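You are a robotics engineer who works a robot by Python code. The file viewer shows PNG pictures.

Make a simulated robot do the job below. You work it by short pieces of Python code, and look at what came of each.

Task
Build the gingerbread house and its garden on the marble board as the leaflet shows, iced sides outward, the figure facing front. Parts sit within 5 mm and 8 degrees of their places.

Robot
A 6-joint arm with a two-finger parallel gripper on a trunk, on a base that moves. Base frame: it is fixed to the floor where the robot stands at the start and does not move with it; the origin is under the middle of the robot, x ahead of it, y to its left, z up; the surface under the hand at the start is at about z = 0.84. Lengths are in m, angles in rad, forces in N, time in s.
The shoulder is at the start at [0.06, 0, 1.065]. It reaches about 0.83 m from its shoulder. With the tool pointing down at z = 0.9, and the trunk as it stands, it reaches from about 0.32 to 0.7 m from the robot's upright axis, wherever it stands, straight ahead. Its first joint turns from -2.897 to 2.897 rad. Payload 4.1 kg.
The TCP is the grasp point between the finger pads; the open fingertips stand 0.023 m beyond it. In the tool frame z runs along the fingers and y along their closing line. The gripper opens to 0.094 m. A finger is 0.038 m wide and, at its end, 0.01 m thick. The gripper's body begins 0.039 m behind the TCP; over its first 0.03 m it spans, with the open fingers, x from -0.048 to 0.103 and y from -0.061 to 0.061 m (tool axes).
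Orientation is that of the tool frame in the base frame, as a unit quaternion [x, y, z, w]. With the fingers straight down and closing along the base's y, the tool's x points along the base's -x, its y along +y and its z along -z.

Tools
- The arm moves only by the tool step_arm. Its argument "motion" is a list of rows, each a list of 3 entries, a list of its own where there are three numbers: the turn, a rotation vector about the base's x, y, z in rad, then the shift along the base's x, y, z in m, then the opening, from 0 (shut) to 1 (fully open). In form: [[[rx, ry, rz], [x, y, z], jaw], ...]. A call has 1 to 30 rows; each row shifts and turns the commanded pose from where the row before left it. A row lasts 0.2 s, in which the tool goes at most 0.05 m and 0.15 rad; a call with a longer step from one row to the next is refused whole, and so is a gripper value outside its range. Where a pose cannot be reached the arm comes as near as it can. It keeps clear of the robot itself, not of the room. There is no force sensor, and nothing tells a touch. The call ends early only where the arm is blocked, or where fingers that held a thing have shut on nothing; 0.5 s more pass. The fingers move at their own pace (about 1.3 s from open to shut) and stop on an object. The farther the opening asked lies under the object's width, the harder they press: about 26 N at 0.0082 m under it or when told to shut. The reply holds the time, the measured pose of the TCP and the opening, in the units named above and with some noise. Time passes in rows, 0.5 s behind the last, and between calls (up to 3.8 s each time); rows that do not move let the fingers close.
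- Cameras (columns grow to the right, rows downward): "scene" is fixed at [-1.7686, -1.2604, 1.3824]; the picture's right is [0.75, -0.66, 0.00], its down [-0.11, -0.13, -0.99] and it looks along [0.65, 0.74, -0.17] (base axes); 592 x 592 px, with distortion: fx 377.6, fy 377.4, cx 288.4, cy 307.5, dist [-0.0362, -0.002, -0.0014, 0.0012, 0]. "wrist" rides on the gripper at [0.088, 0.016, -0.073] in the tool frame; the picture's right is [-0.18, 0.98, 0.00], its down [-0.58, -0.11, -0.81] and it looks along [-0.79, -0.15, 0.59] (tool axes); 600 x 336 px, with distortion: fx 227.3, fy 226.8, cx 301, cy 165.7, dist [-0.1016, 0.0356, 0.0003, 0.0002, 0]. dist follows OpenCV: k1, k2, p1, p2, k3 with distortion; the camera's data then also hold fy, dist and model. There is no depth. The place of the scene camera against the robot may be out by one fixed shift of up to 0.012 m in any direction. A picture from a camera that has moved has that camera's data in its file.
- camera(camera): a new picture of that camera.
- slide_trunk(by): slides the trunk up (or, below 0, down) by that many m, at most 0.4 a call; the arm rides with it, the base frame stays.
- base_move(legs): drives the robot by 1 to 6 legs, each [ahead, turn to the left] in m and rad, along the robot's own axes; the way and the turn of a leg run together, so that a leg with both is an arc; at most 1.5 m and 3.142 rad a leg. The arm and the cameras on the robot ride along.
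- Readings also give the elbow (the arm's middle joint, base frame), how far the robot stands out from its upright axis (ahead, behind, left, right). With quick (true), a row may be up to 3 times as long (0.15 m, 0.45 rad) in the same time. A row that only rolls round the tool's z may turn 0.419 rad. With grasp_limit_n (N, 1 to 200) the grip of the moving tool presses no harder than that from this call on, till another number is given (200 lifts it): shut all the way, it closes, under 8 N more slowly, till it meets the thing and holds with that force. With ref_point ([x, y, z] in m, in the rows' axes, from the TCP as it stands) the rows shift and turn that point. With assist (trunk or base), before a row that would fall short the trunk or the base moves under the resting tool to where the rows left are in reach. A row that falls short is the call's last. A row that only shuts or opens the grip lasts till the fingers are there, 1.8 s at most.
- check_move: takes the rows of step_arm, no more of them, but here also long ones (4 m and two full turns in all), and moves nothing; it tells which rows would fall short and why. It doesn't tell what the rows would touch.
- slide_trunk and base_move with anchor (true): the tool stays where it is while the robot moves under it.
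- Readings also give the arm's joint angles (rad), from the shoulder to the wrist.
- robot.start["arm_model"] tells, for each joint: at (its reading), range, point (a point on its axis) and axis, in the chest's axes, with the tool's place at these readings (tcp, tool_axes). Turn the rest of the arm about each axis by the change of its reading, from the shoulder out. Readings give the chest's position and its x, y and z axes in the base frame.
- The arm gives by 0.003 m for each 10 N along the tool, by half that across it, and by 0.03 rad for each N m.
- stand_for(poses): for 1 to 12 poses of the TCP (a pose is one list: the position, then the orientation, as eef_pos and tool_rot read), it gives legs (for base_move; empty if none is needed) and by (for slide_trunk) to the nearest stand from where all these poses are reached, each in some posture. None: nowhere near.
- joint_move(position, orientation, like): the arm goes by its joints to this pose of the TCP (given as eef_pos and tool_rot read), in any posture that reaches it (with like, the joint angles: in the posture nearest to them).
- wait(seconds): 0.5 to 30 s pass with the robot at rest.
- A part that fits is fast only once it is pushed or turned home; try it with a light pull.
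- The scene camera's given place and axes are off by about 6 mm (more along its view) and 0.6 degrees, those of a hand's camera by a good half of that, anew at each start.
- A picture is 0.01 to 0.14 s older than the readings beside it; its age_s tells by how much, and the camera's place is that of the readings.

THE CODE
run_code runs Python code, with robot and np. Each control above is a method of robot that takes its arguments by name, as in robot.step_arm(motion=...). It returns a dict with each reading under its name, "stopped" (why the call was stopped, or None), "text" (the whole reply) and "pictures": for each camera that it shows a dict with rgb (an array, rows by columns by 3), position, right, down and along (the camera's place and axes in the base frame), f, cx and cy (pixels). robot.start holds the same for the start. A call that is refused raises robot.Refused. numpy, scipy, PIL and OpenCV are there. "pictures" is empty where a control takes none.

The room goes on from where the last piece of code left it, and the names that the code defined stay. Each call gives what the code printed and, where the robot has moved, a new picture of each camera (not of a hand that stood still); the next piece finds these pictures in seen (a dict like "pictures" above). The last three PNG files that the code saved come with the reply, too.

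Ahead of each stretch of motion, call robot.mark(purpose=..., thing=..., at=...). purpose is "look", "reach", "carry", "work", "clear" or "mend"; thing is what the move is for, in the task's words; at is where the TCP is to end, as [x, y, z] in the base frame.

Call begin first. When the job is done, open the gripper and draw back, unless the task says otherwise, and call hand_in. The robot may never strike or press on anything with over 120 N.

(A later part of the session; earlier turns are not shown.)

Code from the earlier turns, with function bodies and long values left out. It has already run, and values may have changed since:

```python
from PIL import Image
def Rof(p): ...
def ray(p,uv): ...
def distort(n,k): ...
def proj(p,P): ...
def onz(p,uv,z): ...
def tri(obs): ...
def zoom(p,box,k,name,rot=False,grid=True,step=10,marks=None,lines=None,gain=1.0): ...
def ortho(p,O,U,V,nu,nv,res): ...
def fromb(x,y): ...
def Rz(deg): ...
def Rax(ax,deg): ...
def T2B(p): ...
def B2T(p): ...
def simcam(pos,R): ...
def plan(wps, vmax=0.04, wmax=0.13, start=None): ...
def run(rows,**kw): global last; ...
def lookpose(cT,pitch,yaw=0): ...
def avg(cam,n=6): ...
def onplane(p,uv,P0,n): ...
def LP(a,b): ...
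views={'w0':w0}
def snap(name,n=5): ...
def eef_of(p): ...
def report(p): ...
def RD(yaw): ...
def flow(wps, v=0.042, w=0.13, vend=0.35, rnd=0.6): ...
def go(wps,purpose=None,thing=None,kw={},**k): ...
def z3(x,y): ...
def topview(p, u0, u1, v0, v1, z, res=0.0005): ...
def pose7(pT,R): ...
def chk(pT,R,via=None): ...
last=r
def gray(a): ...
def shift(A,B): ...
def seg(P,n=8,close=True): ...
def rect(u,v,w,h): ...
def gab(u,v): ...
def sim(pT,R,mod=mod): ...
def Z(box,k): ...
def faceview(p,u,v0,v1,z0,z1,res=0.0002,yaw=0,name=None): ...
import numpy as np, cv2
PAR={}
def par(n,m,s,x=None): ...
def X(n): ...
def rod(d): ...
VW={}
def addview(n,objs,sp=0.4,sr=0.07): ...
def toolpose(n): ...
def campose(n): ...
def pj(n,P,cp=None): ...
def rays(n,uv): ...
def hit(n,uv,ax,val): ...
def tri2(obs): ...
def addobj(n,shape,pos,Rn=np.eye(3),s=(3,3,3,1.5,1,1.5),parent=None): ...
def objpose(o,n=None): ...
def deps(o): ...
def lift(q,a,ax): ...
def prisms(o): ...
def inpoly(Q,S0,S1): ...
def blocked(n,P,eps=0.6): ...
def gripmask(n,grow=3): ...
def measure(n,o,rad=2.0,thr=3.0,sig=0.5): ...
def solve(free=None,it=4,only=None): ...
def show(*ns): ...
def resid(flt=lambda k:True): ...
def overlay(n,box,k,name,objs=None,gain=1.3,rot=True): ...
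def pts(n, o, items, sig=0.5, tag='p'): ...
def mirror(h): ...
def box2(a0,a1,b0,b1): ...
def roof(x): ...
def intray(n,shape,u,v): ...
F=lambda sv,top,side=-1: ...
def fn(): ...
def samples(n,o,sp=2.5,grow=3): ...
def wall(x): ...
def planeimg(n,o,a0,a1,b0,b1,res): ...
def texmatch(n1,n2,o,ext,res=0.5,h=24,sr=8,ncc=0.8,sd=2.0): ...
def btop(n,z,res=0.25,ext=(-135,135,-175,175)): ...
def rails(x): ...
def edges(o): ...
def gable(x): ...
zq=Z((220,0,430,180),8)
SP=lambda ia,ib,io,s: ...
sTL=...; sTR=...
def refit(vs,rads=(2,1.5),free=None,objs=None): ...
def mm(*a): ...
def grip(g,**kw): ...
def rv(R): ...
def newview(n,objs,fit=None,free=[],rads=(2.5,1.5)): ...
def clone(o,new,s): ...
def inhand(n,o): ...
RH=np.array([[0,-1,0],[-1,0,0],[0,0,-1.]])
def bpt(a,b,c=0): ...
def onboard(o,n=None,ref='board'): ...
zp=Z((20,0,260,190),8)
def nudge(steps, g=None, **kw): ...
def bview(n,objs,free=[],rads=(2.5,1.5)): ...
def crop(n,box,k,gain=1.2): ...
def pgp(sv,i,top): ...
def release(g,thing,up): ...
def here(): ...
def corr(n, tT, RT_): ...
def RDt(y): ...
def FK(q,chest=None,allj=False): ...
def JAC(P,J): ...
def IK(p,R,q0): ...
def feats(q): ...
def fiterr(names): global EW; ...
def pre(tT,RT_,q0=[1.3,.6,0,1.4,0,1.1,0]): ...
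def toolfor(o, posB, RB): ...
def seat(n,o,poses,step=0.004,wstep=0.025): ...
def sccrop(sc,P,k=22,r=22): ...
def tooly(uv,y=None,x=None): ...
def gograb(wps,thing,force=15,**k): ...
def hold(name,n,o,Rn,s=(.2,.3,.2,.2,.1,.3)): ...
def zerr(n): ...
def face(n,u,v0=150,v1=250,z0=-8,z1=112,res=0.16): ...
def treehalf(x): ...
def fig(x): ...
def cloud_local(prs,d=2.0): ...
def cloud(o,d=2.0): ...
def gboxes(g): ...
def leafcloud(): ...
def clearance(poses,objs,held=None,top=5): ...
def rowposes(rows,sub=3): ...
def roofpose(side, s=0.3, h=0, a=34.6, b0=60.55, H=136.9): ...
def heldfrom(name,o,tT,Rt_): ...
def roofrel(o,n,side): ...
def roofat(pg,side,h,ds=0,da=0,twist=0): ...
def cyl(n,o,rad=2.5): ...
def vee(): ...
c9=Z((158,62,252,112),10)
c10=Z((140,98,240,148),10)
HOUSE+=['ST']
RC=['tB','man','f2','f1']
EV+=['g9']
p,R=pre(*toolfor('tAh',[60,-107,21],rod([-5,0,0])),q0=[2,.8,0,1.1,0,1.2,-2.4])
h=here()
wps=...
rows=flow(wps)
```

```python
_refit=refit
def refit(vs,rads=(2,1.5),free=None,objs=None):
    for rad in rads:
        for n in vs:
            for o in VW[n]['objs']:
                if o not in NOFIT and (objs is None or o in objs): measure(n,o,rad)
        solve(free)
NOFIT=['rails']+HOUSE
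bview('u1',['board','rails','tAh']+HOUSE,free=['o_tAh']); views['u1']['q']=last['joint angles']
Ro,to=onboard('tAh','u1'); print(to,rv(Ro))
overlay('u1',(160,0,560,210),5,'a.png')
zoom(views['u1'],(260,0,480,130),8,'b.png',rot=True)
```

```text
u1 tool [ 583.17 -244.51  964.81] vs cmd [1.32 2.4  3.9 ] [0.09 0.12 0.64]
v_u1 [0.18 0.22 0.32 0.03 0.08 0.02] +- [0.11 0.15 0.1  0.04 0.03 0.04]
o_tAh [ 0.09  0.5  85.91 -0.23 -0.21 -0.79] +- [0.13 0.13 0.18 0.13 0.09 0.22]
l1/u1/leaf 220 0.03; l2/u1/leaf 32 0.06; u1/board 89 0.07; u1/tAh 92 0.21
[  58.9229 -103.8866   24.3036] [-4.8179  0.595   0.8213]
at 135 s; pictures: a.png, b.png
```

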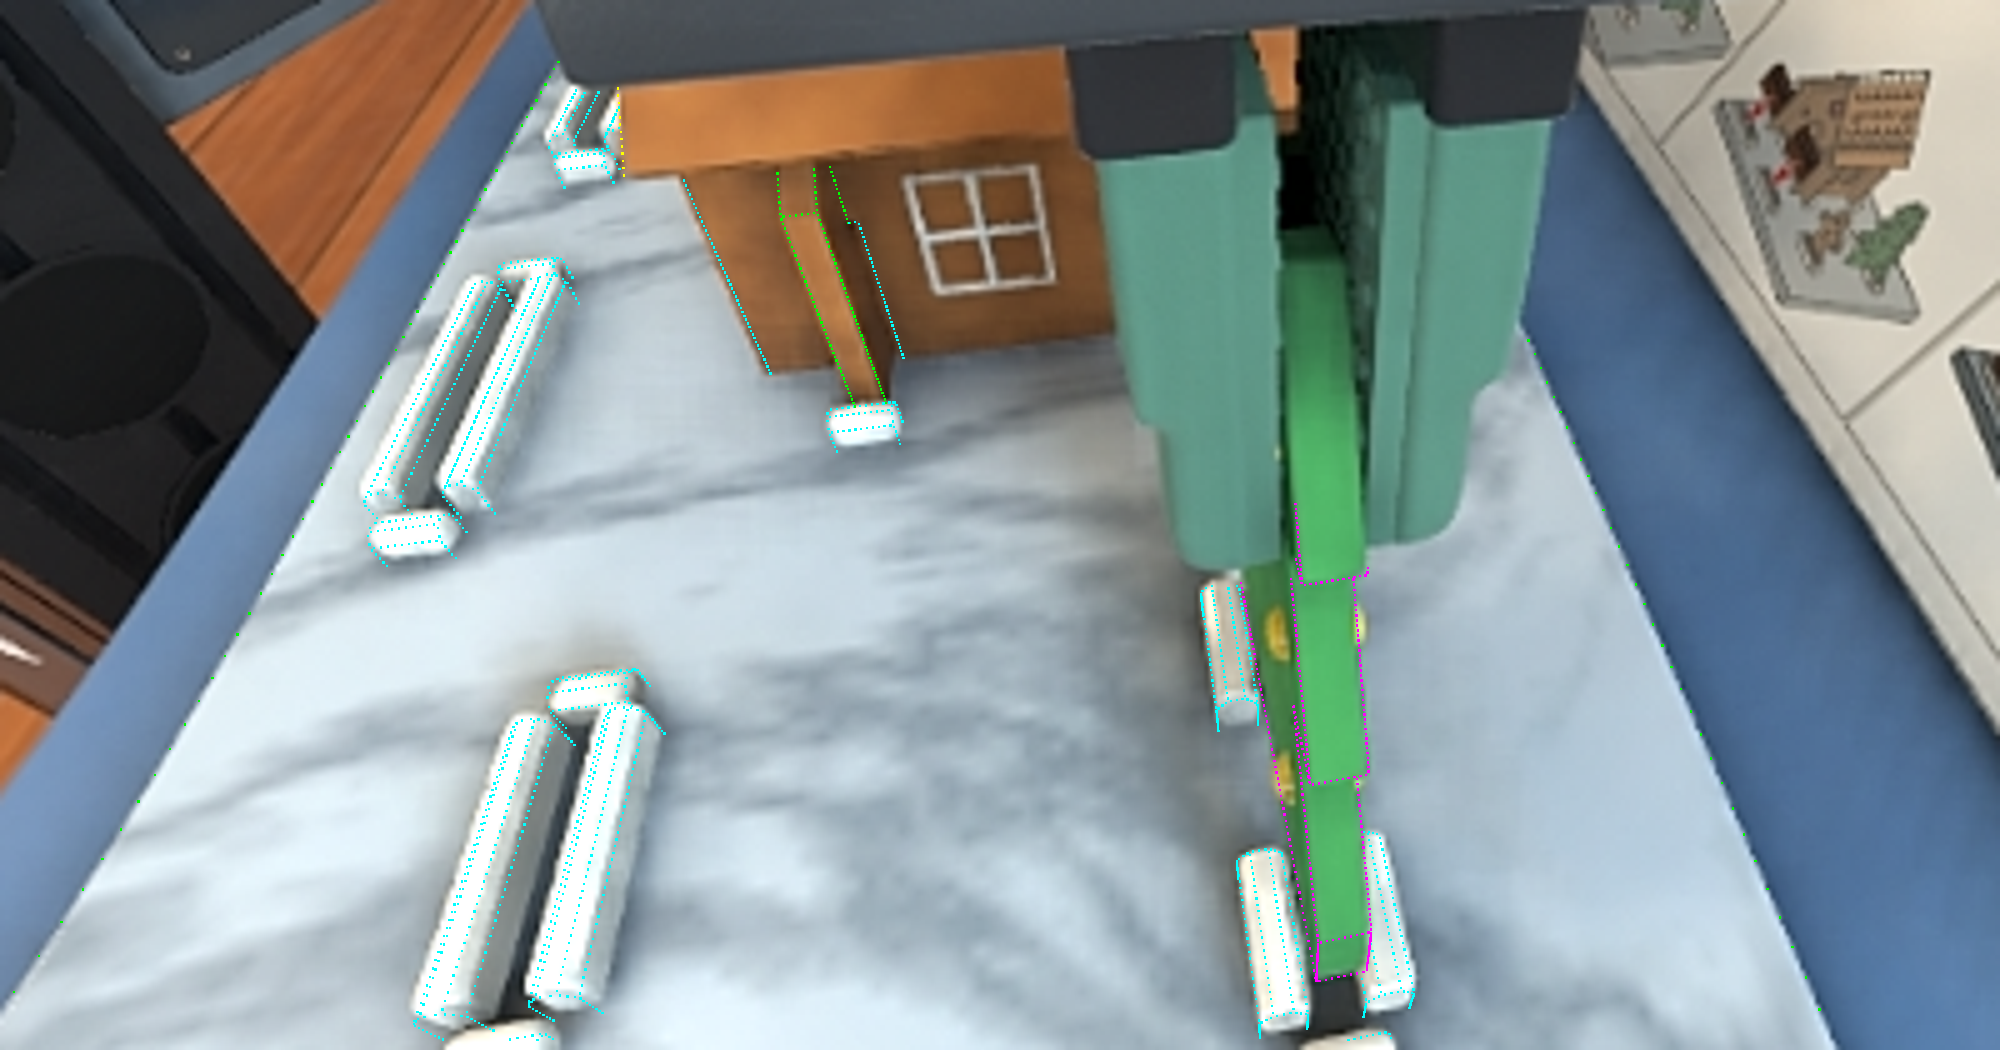

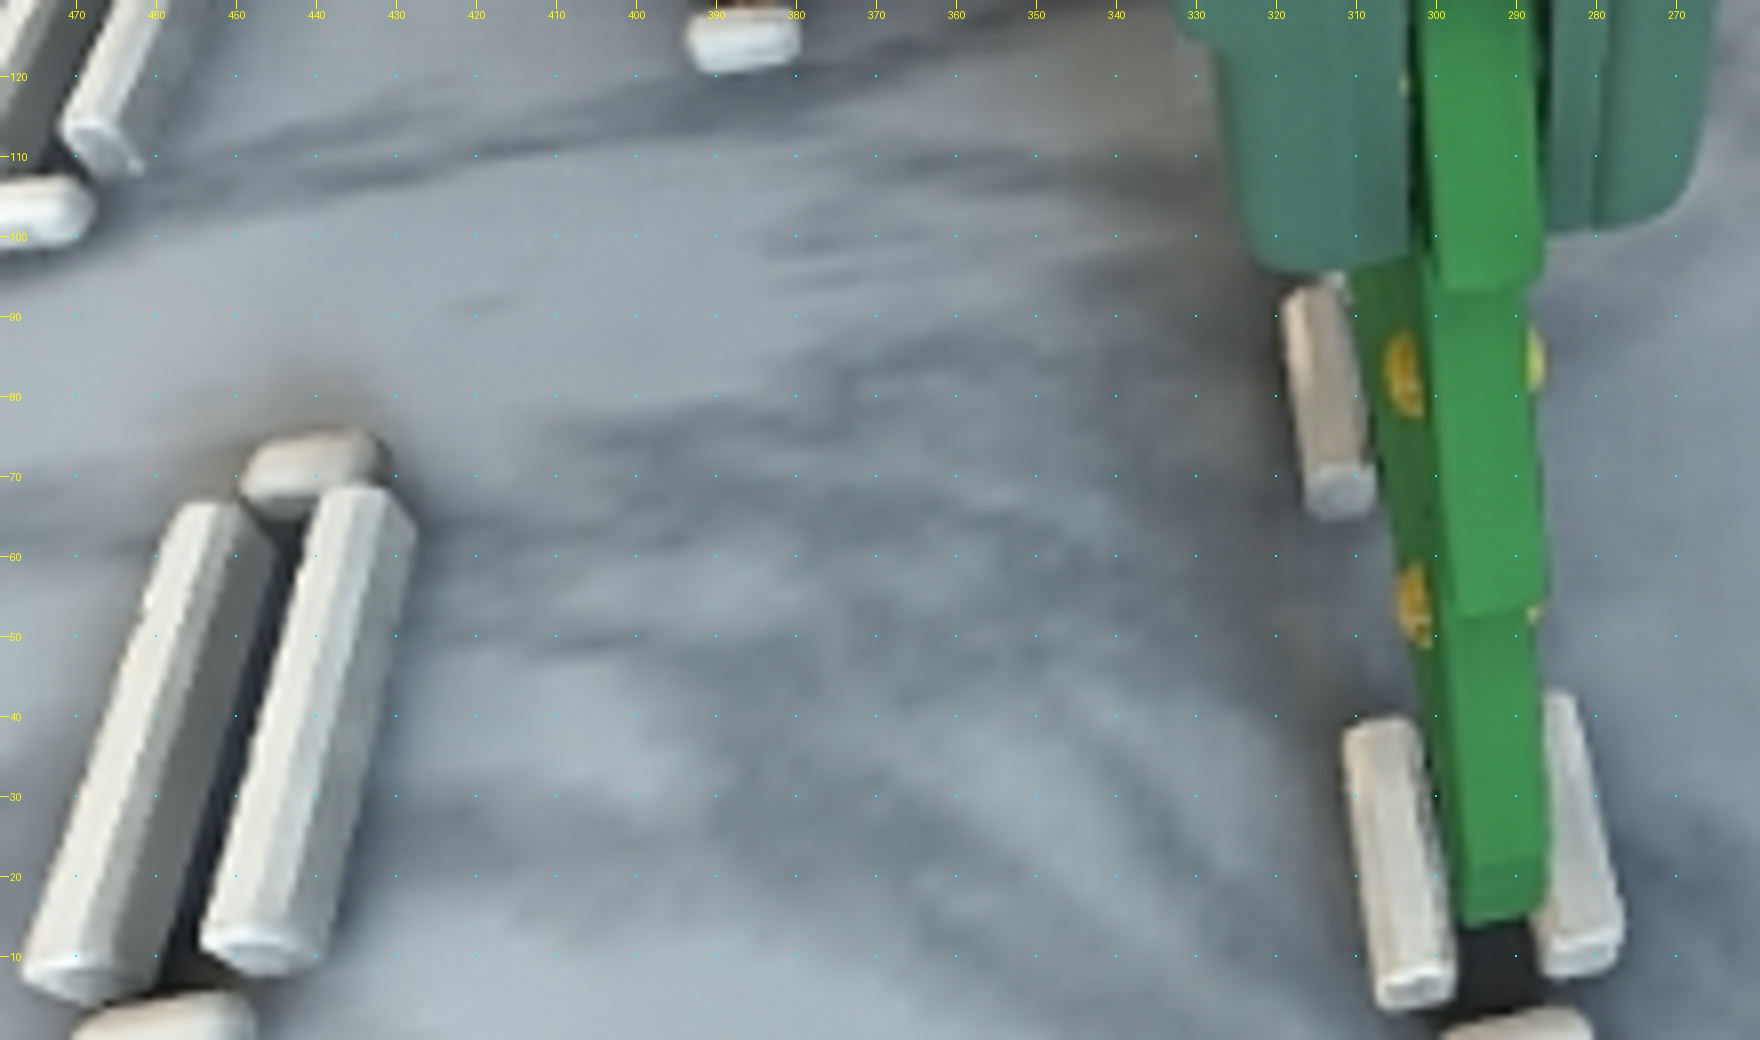

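```python
X('o_tAh')[[1,5]]=[0.35,-0.2]
def tiltseat(n,o,a,b,w,deg):
    Rm=rod([-deg,0,0]); d=w*np.sin(np.radians(deg)); zc=7.2
    return seat(n,o,[([a,b-1.8,17],Rm),([a,b-1.8,zc+.2],Rm),([a,b+.9,zc],Rm),([a,b+.6,zc-d-.5],np.eye(3)),([a,b+.4,0.2],np.eye(3))],step=0.0045,wstep=0.035)
robot.mark(purpose='carry',thing='tree half with the top slot',at=T2B(mm(bpt(60,-105,86))).round(4).tolist())
r=tiltseat('u1','tAh',59.9,-105,36,5); print(zerr('u1'))
```

```text
t 137.4 T pos [ 0.5821 -0.2536  0.9411] err mm [0.3 1.3 4. ] rot err deg [-0.03 -0.13  0.55] grip 0.0069 stopped None
[-1.0206 -1.1122  0.0535]
at 137 s; pictures: scene, wrist
```

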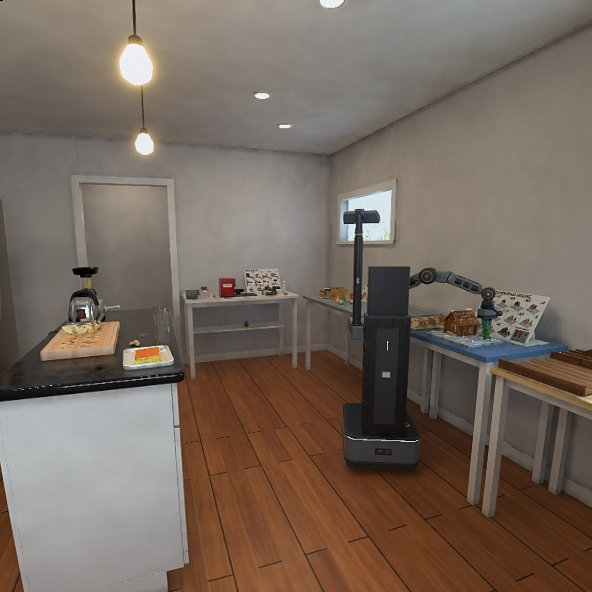

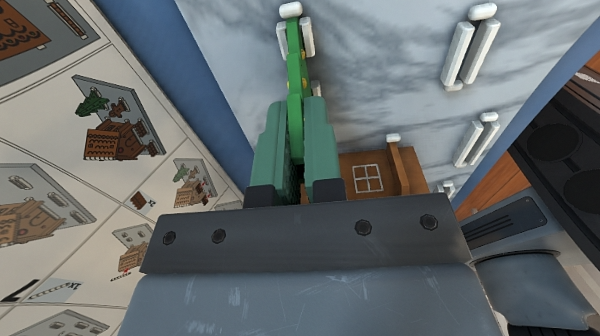

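```python
bview('u2',['board','rails','tAh']+HOUSE); views['u2']['q']=last['joint angles']
Ro,to=onboard('tAh','u2'); print(to,rv(Ro))
overlay('u2',(160,0,560,210),5,'a.png')
```

```text
u2 tool [ 583.17 -253.12  941.47] vs cmd [1.33 1.72 4.33] [-0.12 -0.12  0.61]
v_u2 [ 0.67  0.06  0.93 -0.04  0.03  0.04] +- [0.1  0.13 0.09 0.04 0.02 0.04]
l1/u2/leaf 180 0.03; l2/u2/leaf 30 0.05; u2/board 90 0.07; u2/tAh 89 0.15
[  60.2623 -105.5842    0.6285] [-0.2065 -0.2394 -0.0298]
at 137 s; pictures: a.png
```

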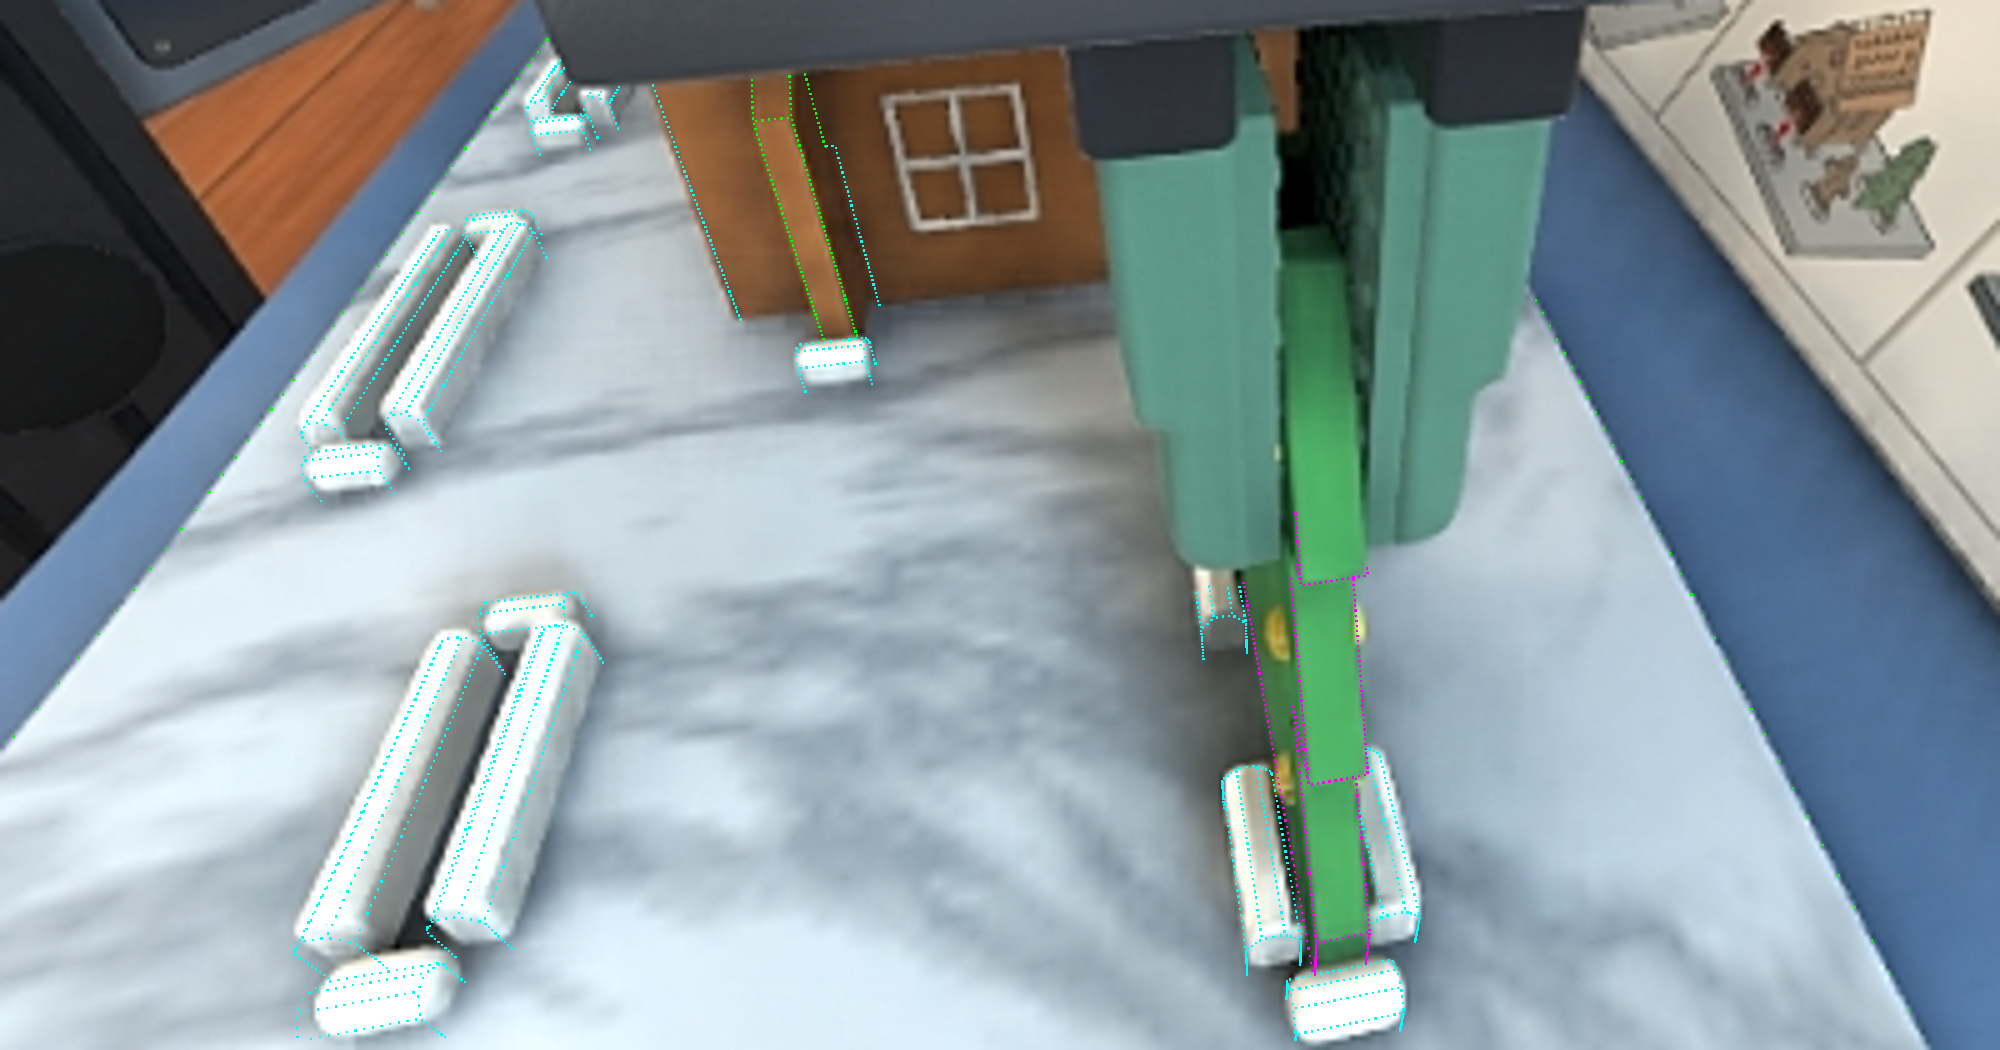

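```python
zu=Z((160,0,560,210),5); zu1=Z((260,0,480,130),8)
def inb(P): R,t=objpose('board'); return (P-t)@R
P,e=tri2([('p1',zp(326,316)),('b2',zq(508,1120)),('u1',zu1(315,473)),('u2',zu(537,614))]); print(inb(P),e)
print(inb(hit('u2',[zu(385,993),zu(1346,1001),zu(833,361),zu(352,466)],2,P[2])))
addobj('TA','treeA',[60.2,-105.5,0.4],s=(.5,.5,.4,.2,1,.6),parent='board')
EV+=['u1','u2']; fiterr(EV)
release(0.28,'tree half with the top slot',(0,0,110))
p,R=pre(objpose('tB')[1]+[0,-26.8,76],RDt(90))
h=here()
wps=[(mm(h+[0,0,50]),None,0.28),(mm(h+[15,40,120]),None,0.28),(mm(660,-60,1068),None,0.3),(p+[-.01,-.01,0.095],R,0.3),(p+[0,0,0.055],R,0.3),(p,R,0.3,0.025)]
rows=flow(wps);clearance(rowposes(rows),HOUSE+RC+['leaf','TA'],top=3);clearance(rowposes(rows),HOUSE+['leaf','man']);print(robot.check_move(motion=rows)['text'])
```

```text
[-55.455  -73.4117   5.6153] [[0.1, -0.1], [-0.3, 0.1], [-0.1, 0.6], [0.8, -0.7]]
[[ -55.3036 -126.9323    5.6153]
 [  59.9375 -145.8482    5.6153]
 [ -15.4562  -20.0003    5.6153]
 [-100.3548  -34.9922    5.6153]]
t 138.4 T pos [ 0.5835 -0.2529  0.9396] err mm [1.6 2.  2.5] rot err deg [ 0.04 -0.04  0.55] grip 0.0267 stopped None
54 poses; [(('tip-1', 'TA'), (8.1, 0)), (('fin-1', 'TA'), (8.2, 0)), (('tip-1', 'tB'), (8.2, 46))]
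54 poses; [(('tip1', 'ST'), (34.5, 19)), (('tip-1', 'ST'), (42.9, 18)), (('tip1', 'RR2'), (44.2, 18)), (('tip1', 'RL'), (45.6, 19)), (('cam', 'leaf'), (46.5, 42))]
every row is in reach
at 138 s; pictures: scene, wrist
```

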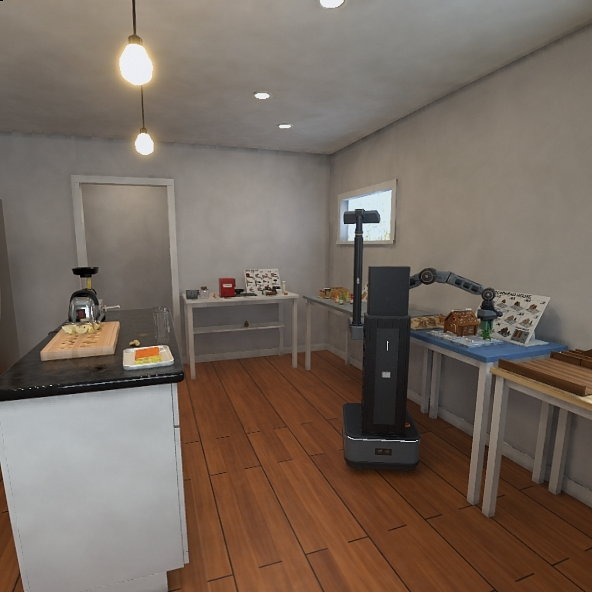

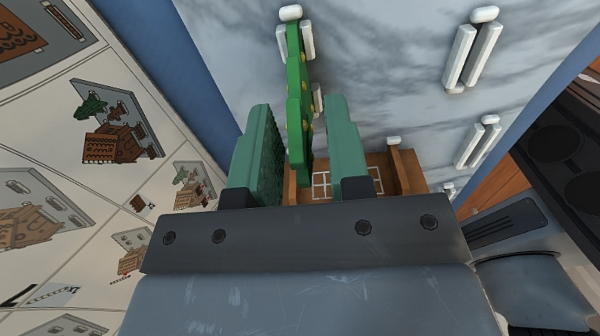

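```python
bview('u3',['board','rails','TA']+HOUSE,free=['o_TA']); views['u3']['q']=last['joint angles']
wps[3]=(p+[-.025,0.0,0.095],R,0.3)
r=gograb(wps,'tree half with the bottom slot',force=15)
```

```text
u3 tool [ 583.21 -253.65  938.61] vs cmd [1.37 1.19 1.47] [-0.03 -0.09  0.57]
v_u3 [-0.08 -0.3  -0.9  -0.05  0.04  0.04] +- [0.1  0.13 0.09 0.04 0.02 0.04]
o_TA [  60.17 -105.9     0.93   -0.2     0.06    0.1 ] +- [0.12 0.21 0.21 0.15 0.07 0.1 ]
l1/u3/leaf 168 0.04; l2/u3/leaf 28 0.07; u3/board 83 0.05; u3/TA 247 0.18
19 rows
t 144.1 T pos [0.8074 0.172  0.9224] err mm [1.1 1.8 0.6] rot err deg [ 0.14 -0.14  0.72] grip 0.0065 stopped None
at 144 s; pictures: scene, wrist
```

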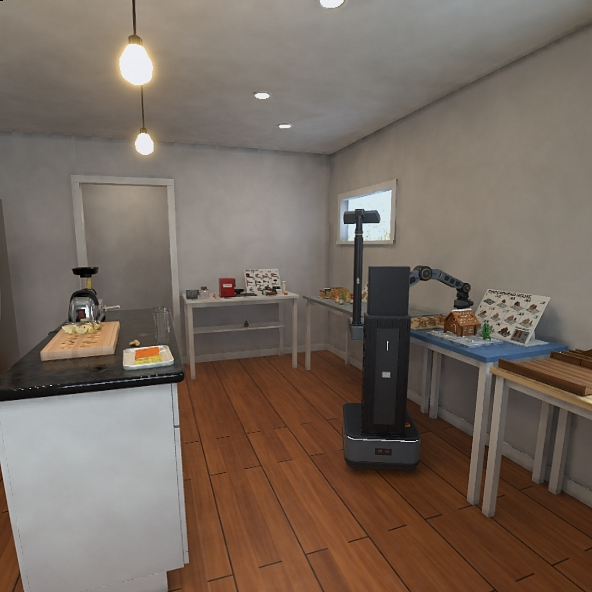

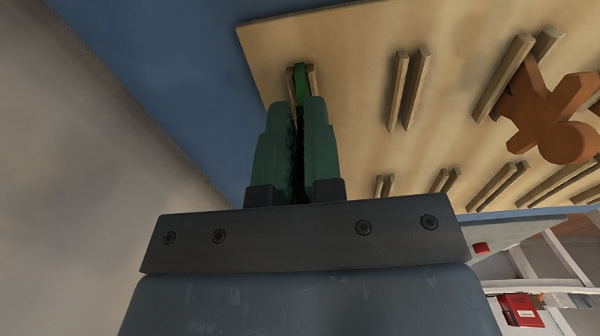

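```python
clone('tB','tBb',(.7,.2,.1,.03,.7,.7)); RC=['man','f2','f1']
newview('g10',['tray','tBb']+RC,free=['o_tBb']); views['g10']['q']=last['joint angles']
hold('tBh','g10','tBb',RH,s=(.2,.4,.2,.3,.1,.3)); show('o_tBh'); EV+=['u3','g10']; fiterr(EV)
for k in 'xm': PAR['o_tBh'][k][[1,3,5]]=[.3,-.2,0]
overlay('g10',(160,0,600,210),4,'a.png')
t_,R_=toolfor('tBh',[60.1,-105.5,0.3],Rz(-90)); clearance([(t_,R_,7),(t_,R_,26)],HOUSE+['TA'])
p,R=pre(*toolfor('tBh',[60.1,-105.5,103],Rz(-90)),q0=[2,.8,0,1.1,0,1.2,-.9])
h=here()
wps=[(mm(h+[0,0,30]),None,0,0.03),(mm(h+[-50,0,115]),RD(80),0),(mm(620,-20,1118),RD(20),0),(p+[0.005,0.04,0.078],R,0),(p+[0,0,0.035],R,0,.03),(p,R,0,0.02)]
rows=flow(wps);clearance(rowposes(rows)[:-6],HOUSE+RC+['leaf','TA'],held='tBh');print(robot.check_move(motion=rows)['text'])
```

```text
g10 tool [807.75 171.25 922.06] vs cmd [1.4  1.07 0.21] [ 0.08 -0.16  0.6 ]
v_g10 [ 0.09 -0.64  0.05 -0.05 -0.01 -0.05] +- [0.11 0.1  0.1  0.04 0.04 0.04]
o_tBb [185.09 -99.83  -0.01   0.01   0.49  -0.07] +- [0.38 0.19 0.1  0.03 0.46 0.57]
g10/tray 68 0.15; g10/tBb 36 0.29; g10/man 138 0.32
o_tBh [-25.93   0.22  74.78  -0.48   0.09   0.12] +- 0
2 poses; [(('fin1', 'TA'), (3.9, 0)), (('tip-1', 'TA'), (3.9, 0)), (('tip1', 'TA'), (3.9, 1)), (('fin-1', 'TA'), (4.0, 1)), (('car1', 'TA'), (5.4, 0))]
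60 poses; [(('held', 'TA'), (32.5, 59)), (('held', 'ST'), (33.0, 42)), (('cam', 'leaf'), (51.8, 4)), (('brk', 'leaf'), (66.8, 3)), (('tip1', 'ST'), (84.2, 43))]
every row is in reach
at 144 s; pictures: scene, wrist, a.png
```

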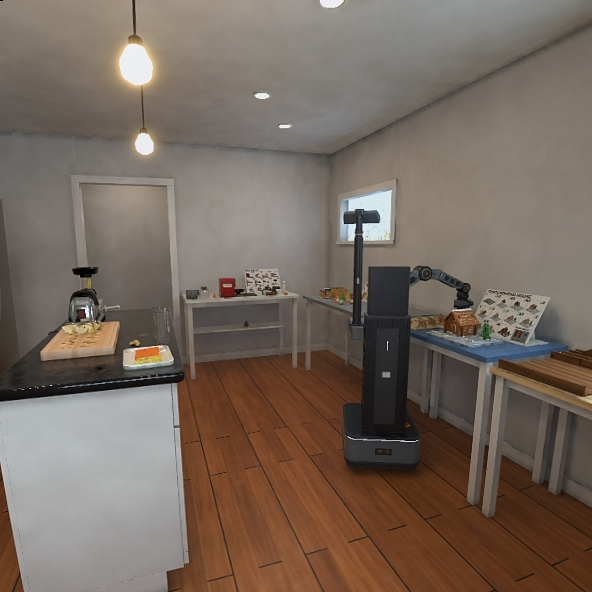

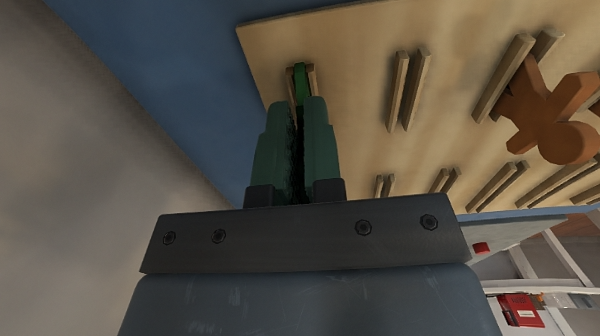

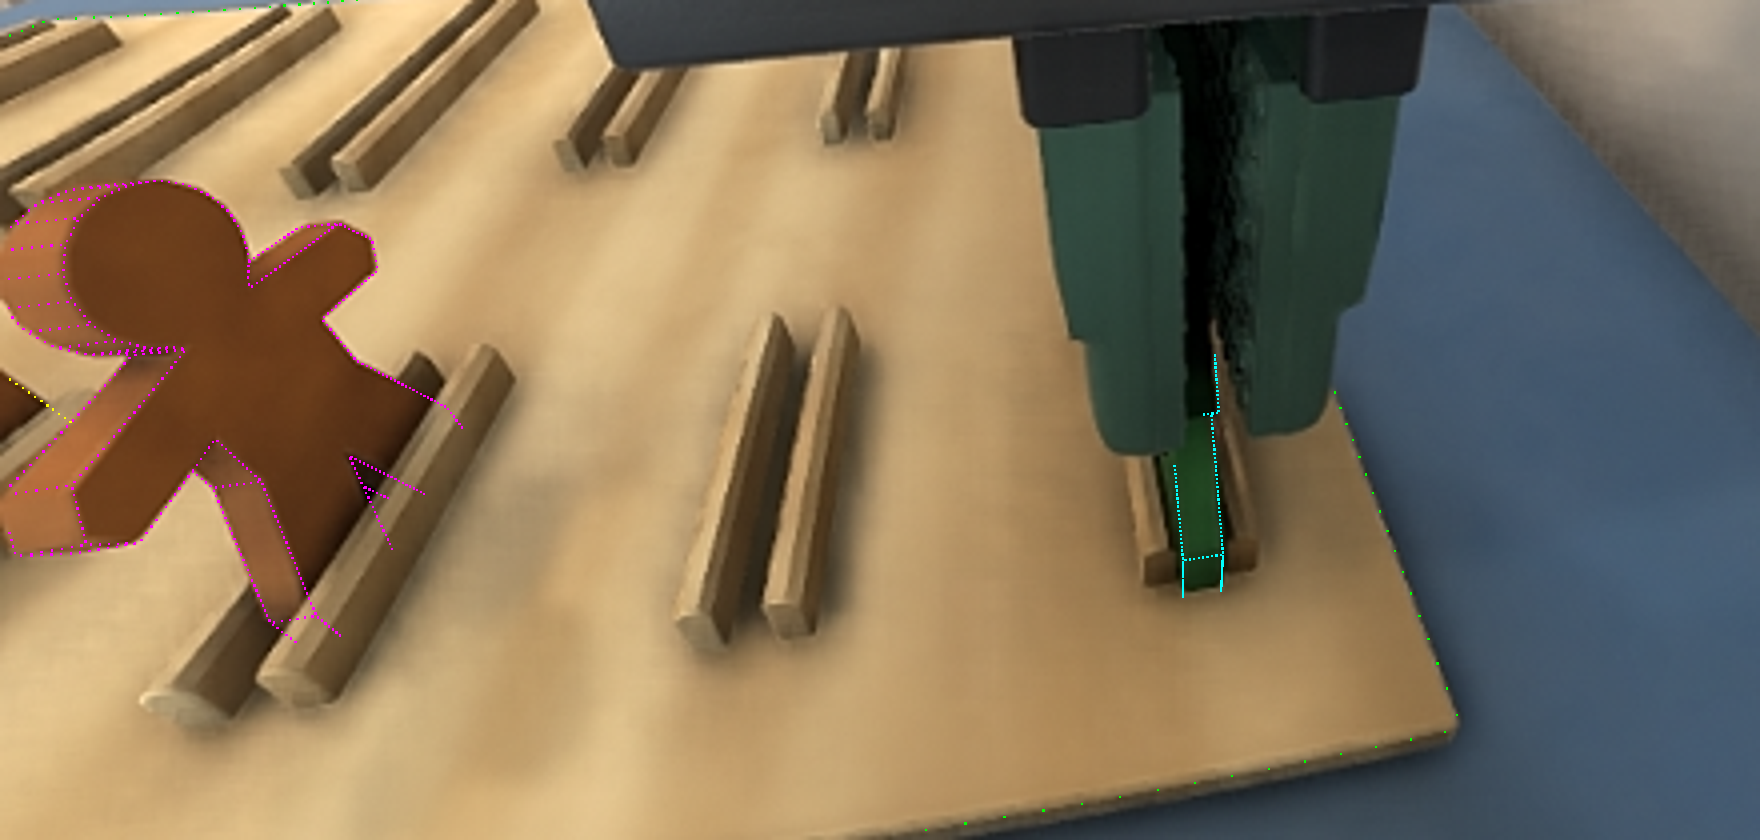

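```python
r=go(wps,'carry','tree half with the bottom slot')
```

```text
22 rows
t 149.0 T pos [ 0.5556 -0.2546  1.0323] err mm [-0.4 -0.   0.8] rot err deg [-0.03 -0.09  0.71] grip 0.0067 stopped None
at 149 s; pictures: scene, wrist
```

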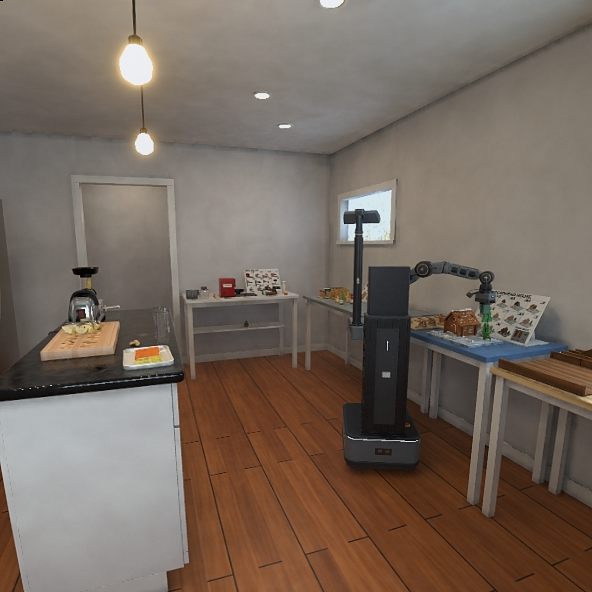

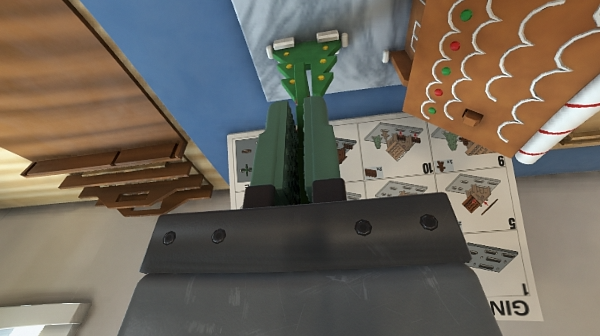

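```python
bview('u4',['board','rails','TA','tBh']+HOUSE,free=['o_TA','o_tBh']); views['u4']['q']=last['joint angles']
Ro,to=onboard('tBh','u4'); print(to,rv(Ro@Rz(90)))
overlay('u4',(200,0,400,130),9,'a.png')
Image.fromarray(np.hstack([crop(n,(275,40,330,130),12,1.5) for n in('g10','u4')])).save('b.png')
```

```text
u4 tool [ 556.11 -254.27 1033.22] vs cmd [0.1  0.34 1.69] [-0.07  0.05  0.69]
v_u4 [ 0.61  0.19  0.21 -0.04  0.05  0.04] +- [0.18 0.17 0.22 0.04 0.05 0.04]
o_TA [  60.2  -105.75    0.86   -0.1     0.04    0.08] +- [0.07 0.13 0.13 0.1  0.06 0.08]
o_tBh [-25.9    0.11  74.78  -0.26   0.09  -0.15] +- [0.2  0.15 0.2  0.26 0.1  0.27]
l1/u4/leaf 98 0.04; l2/u4/leaf 14 0.04; u4/board 58 0.07; u4/TA 109 0.09; u4/tBh 32 0.33
[  58.8991 -105.9118  103.5522] [ 0.1509 -0.0189  0.43  ]
at 149 s; pictures: a.png, b.png
```

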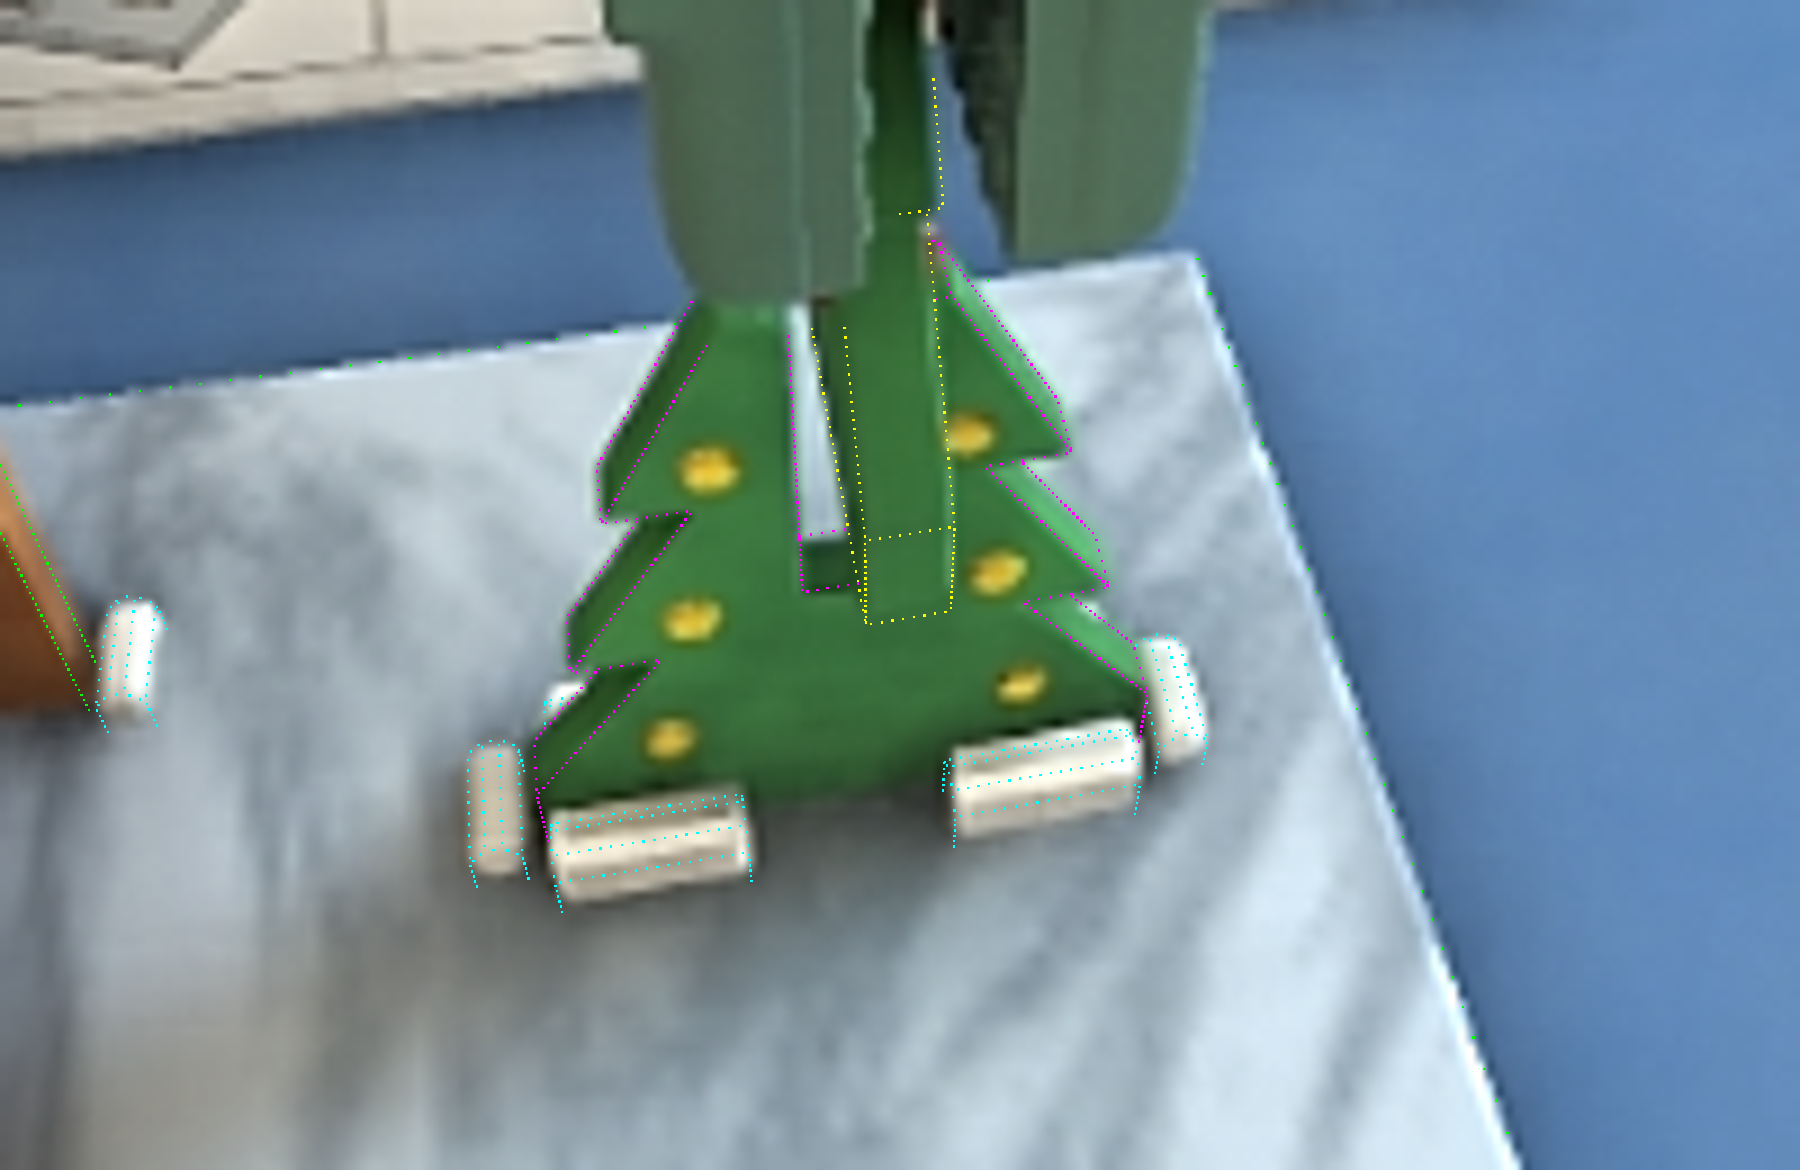

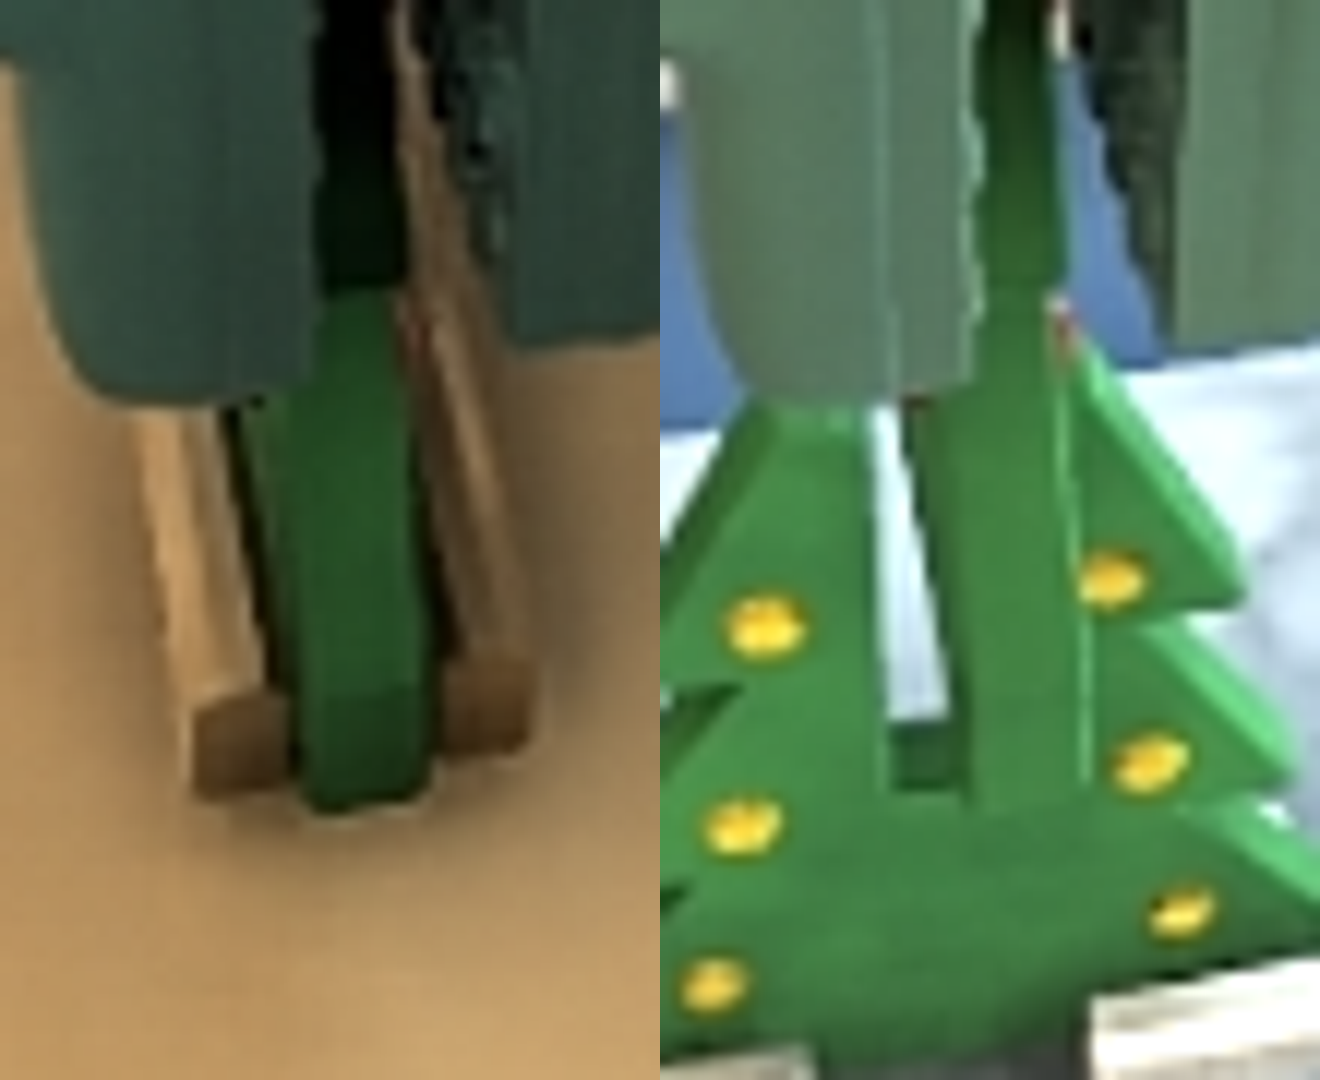

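```python
import inspect
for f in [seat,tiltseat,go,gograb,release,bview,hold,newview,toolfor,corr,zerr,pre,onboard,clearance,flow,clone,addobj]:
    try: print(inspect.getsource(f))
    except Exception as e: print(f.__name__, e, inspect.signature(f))
print(here(), last['text'][:600])
```

```text
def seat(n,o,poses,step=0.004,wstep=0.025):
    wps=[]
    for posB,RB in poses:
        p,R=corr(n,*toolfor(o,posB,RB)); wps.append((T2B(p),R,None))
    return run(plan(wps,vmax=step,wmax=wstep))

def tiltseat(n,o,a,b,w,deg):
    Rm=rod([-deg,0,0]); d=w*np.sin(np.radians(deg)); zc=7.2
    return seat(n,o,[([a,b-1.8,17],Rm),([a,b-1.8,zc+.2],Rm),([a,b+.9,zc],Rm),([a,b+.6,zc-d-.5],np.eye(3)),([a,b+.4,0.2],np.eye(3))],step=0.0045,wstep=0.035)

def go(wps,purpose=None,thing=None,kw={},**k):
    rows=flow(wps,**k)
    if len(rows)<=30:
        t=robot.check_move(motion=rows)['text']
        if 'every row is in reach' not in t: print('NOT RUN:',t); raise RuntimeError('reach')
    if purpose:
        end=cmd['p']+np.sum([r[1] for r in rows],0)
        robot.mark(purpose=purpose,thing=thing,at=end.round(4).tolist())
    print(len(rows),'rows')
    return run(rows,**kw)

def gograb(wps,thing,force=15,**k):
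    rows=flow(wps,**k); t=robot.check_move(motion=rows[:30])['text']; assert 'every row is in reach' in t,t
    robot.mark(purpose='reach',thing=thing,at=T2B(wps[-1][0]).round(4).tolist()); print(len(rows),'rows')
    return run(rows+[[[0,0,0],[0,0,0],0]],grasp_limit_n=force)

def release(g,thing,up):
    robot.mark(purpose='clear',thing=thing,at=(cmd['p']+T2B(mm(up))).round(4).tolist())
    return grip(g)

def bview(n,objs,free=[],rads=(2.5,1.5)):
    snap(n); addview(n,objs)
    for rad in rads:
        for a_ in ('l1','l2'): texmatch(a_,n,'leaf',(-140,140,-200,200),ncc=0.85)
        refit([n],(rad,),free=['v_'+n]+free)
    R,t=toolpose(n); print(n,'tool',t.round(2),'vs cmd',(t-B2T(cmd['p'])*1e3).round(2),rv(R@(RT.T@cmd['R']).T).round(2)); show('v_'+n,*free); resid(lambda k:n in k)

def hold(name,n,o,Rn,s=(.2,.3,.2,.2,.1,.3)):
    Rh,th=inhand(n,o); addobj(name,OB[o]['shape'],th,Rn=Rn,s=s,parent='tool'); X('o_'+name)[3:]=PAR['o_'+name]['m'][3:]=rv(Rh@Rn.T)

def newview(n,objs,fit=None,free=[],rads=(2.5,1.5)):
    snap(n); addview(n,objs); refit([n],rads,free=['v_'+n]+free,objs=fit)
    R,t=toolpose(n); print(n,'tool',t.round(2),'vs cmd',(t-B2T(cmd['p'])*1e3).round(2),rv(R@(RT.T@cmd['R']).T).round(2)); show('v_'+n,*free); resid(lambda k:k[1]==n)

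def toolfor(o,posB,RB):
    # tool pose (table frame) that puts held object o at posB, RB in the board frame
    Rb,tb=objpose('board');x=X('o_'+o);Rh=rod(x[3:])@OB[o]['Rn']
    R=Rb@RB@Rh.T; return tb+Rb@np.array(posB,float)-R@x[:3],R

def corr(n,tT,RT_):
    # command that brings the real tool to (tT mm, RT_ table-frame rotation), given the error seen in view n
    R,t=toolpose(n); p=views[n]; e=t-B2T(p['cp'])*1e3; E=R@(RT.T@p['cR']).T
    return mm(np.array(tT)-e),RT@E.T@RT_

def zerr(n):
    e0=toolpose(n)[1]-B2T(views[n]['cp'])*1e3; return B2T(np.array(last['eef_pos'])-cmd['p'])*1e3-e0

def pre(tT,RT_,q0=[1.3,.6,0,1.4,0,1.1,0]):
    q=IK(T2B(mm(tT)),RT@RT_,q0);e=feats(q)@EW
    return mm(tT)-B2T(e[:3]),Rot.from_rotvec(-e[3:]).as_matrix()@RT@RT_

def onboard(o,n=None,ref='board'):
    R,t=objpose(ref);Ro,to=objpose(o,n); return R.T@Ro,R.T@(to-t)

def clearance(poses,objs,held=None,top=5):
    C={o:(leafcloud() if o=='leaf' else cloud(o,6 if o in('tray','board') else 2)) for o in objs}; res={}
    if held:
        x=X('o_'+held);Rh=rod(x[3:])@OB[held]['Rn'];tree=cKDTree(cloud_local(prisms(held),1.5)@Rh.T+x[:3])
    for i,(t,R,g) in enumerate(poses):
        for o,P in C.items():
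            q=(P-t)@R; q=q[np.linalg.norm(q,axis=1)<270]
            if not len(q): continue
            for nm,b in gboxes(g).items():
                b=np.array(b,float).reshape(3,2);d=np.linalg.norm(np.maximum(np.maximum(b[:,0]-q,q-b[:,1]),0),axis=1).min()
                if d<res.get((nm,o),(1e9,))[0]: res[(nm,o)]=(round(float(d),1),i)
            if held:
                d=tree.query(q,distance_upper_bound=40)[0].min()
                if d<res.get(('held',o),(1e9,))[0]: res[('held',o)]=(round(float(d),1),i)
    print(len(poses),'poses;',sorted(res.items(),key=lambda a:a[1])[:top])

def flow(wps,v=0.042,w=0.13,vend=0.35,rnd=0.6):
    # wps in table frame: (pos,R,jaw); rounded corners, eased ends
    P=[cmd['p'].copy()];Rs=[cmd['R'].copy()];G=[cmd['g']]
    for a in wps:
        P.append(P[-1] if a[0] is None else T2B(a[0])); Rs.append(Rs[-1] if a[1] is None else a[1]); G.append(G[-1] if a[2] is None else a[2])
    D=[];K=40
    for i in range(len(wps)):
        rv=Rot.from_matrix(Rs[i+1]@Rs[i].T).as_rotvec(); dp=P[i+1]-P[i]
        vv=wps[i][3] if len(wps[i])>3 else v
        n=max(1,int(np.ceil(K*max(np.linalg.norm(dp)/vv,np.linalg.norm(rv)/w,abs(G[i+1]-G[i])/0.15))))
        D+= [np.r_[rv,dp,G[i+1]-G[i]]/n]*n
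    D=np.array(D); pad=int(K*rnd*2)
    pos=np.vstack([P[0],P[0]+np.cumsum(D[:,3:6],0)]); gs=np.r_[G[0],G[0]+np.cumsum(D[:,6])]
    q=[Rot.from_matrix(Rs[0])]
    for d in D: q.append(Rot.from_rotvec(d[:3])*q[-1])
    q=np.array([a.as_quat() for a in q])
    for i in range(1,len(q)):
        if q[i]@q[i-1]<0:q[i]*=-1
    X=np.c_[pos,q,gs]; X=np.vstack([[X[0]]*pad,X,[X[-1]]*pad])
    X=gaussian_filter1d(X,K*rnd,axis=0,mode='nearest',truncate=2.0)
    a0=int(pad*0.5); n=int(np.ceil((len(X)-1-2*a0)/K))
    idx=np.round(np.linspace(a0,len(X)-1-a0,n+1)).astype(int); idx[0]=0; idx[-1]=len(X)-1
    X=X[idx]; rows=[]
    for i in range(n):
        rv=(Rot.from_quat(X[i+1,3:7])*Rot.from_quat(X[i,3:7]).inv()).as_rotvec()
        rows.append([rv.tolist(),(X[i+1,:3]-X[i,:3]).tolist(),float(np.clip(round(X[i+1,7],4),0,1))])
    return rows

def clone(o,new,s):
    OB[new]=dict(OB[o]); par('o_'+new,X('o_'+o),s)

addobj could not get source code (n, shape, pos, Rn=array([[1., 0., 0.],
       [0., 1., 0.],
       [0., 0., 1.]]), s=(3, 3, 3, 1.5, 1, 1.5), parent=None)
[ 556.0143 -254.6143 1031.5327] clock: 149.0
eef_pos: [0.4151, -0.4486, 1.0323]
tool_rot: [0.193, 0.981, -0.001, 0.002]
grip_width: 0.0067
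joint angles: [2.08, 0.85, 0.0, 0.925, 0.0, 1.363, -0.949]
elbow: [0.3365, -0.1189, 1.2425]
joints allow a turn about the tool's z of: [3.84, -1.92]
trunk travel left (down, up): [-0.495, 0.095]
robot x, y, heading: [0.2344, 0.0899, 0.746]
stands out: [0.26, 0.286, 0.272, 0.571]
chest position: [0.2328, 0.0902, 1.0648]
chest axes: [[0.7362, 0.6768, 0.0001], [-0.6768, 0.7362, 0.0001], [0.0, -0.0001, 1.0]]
at 149 s; pictures: none, as the robot has not moved
```

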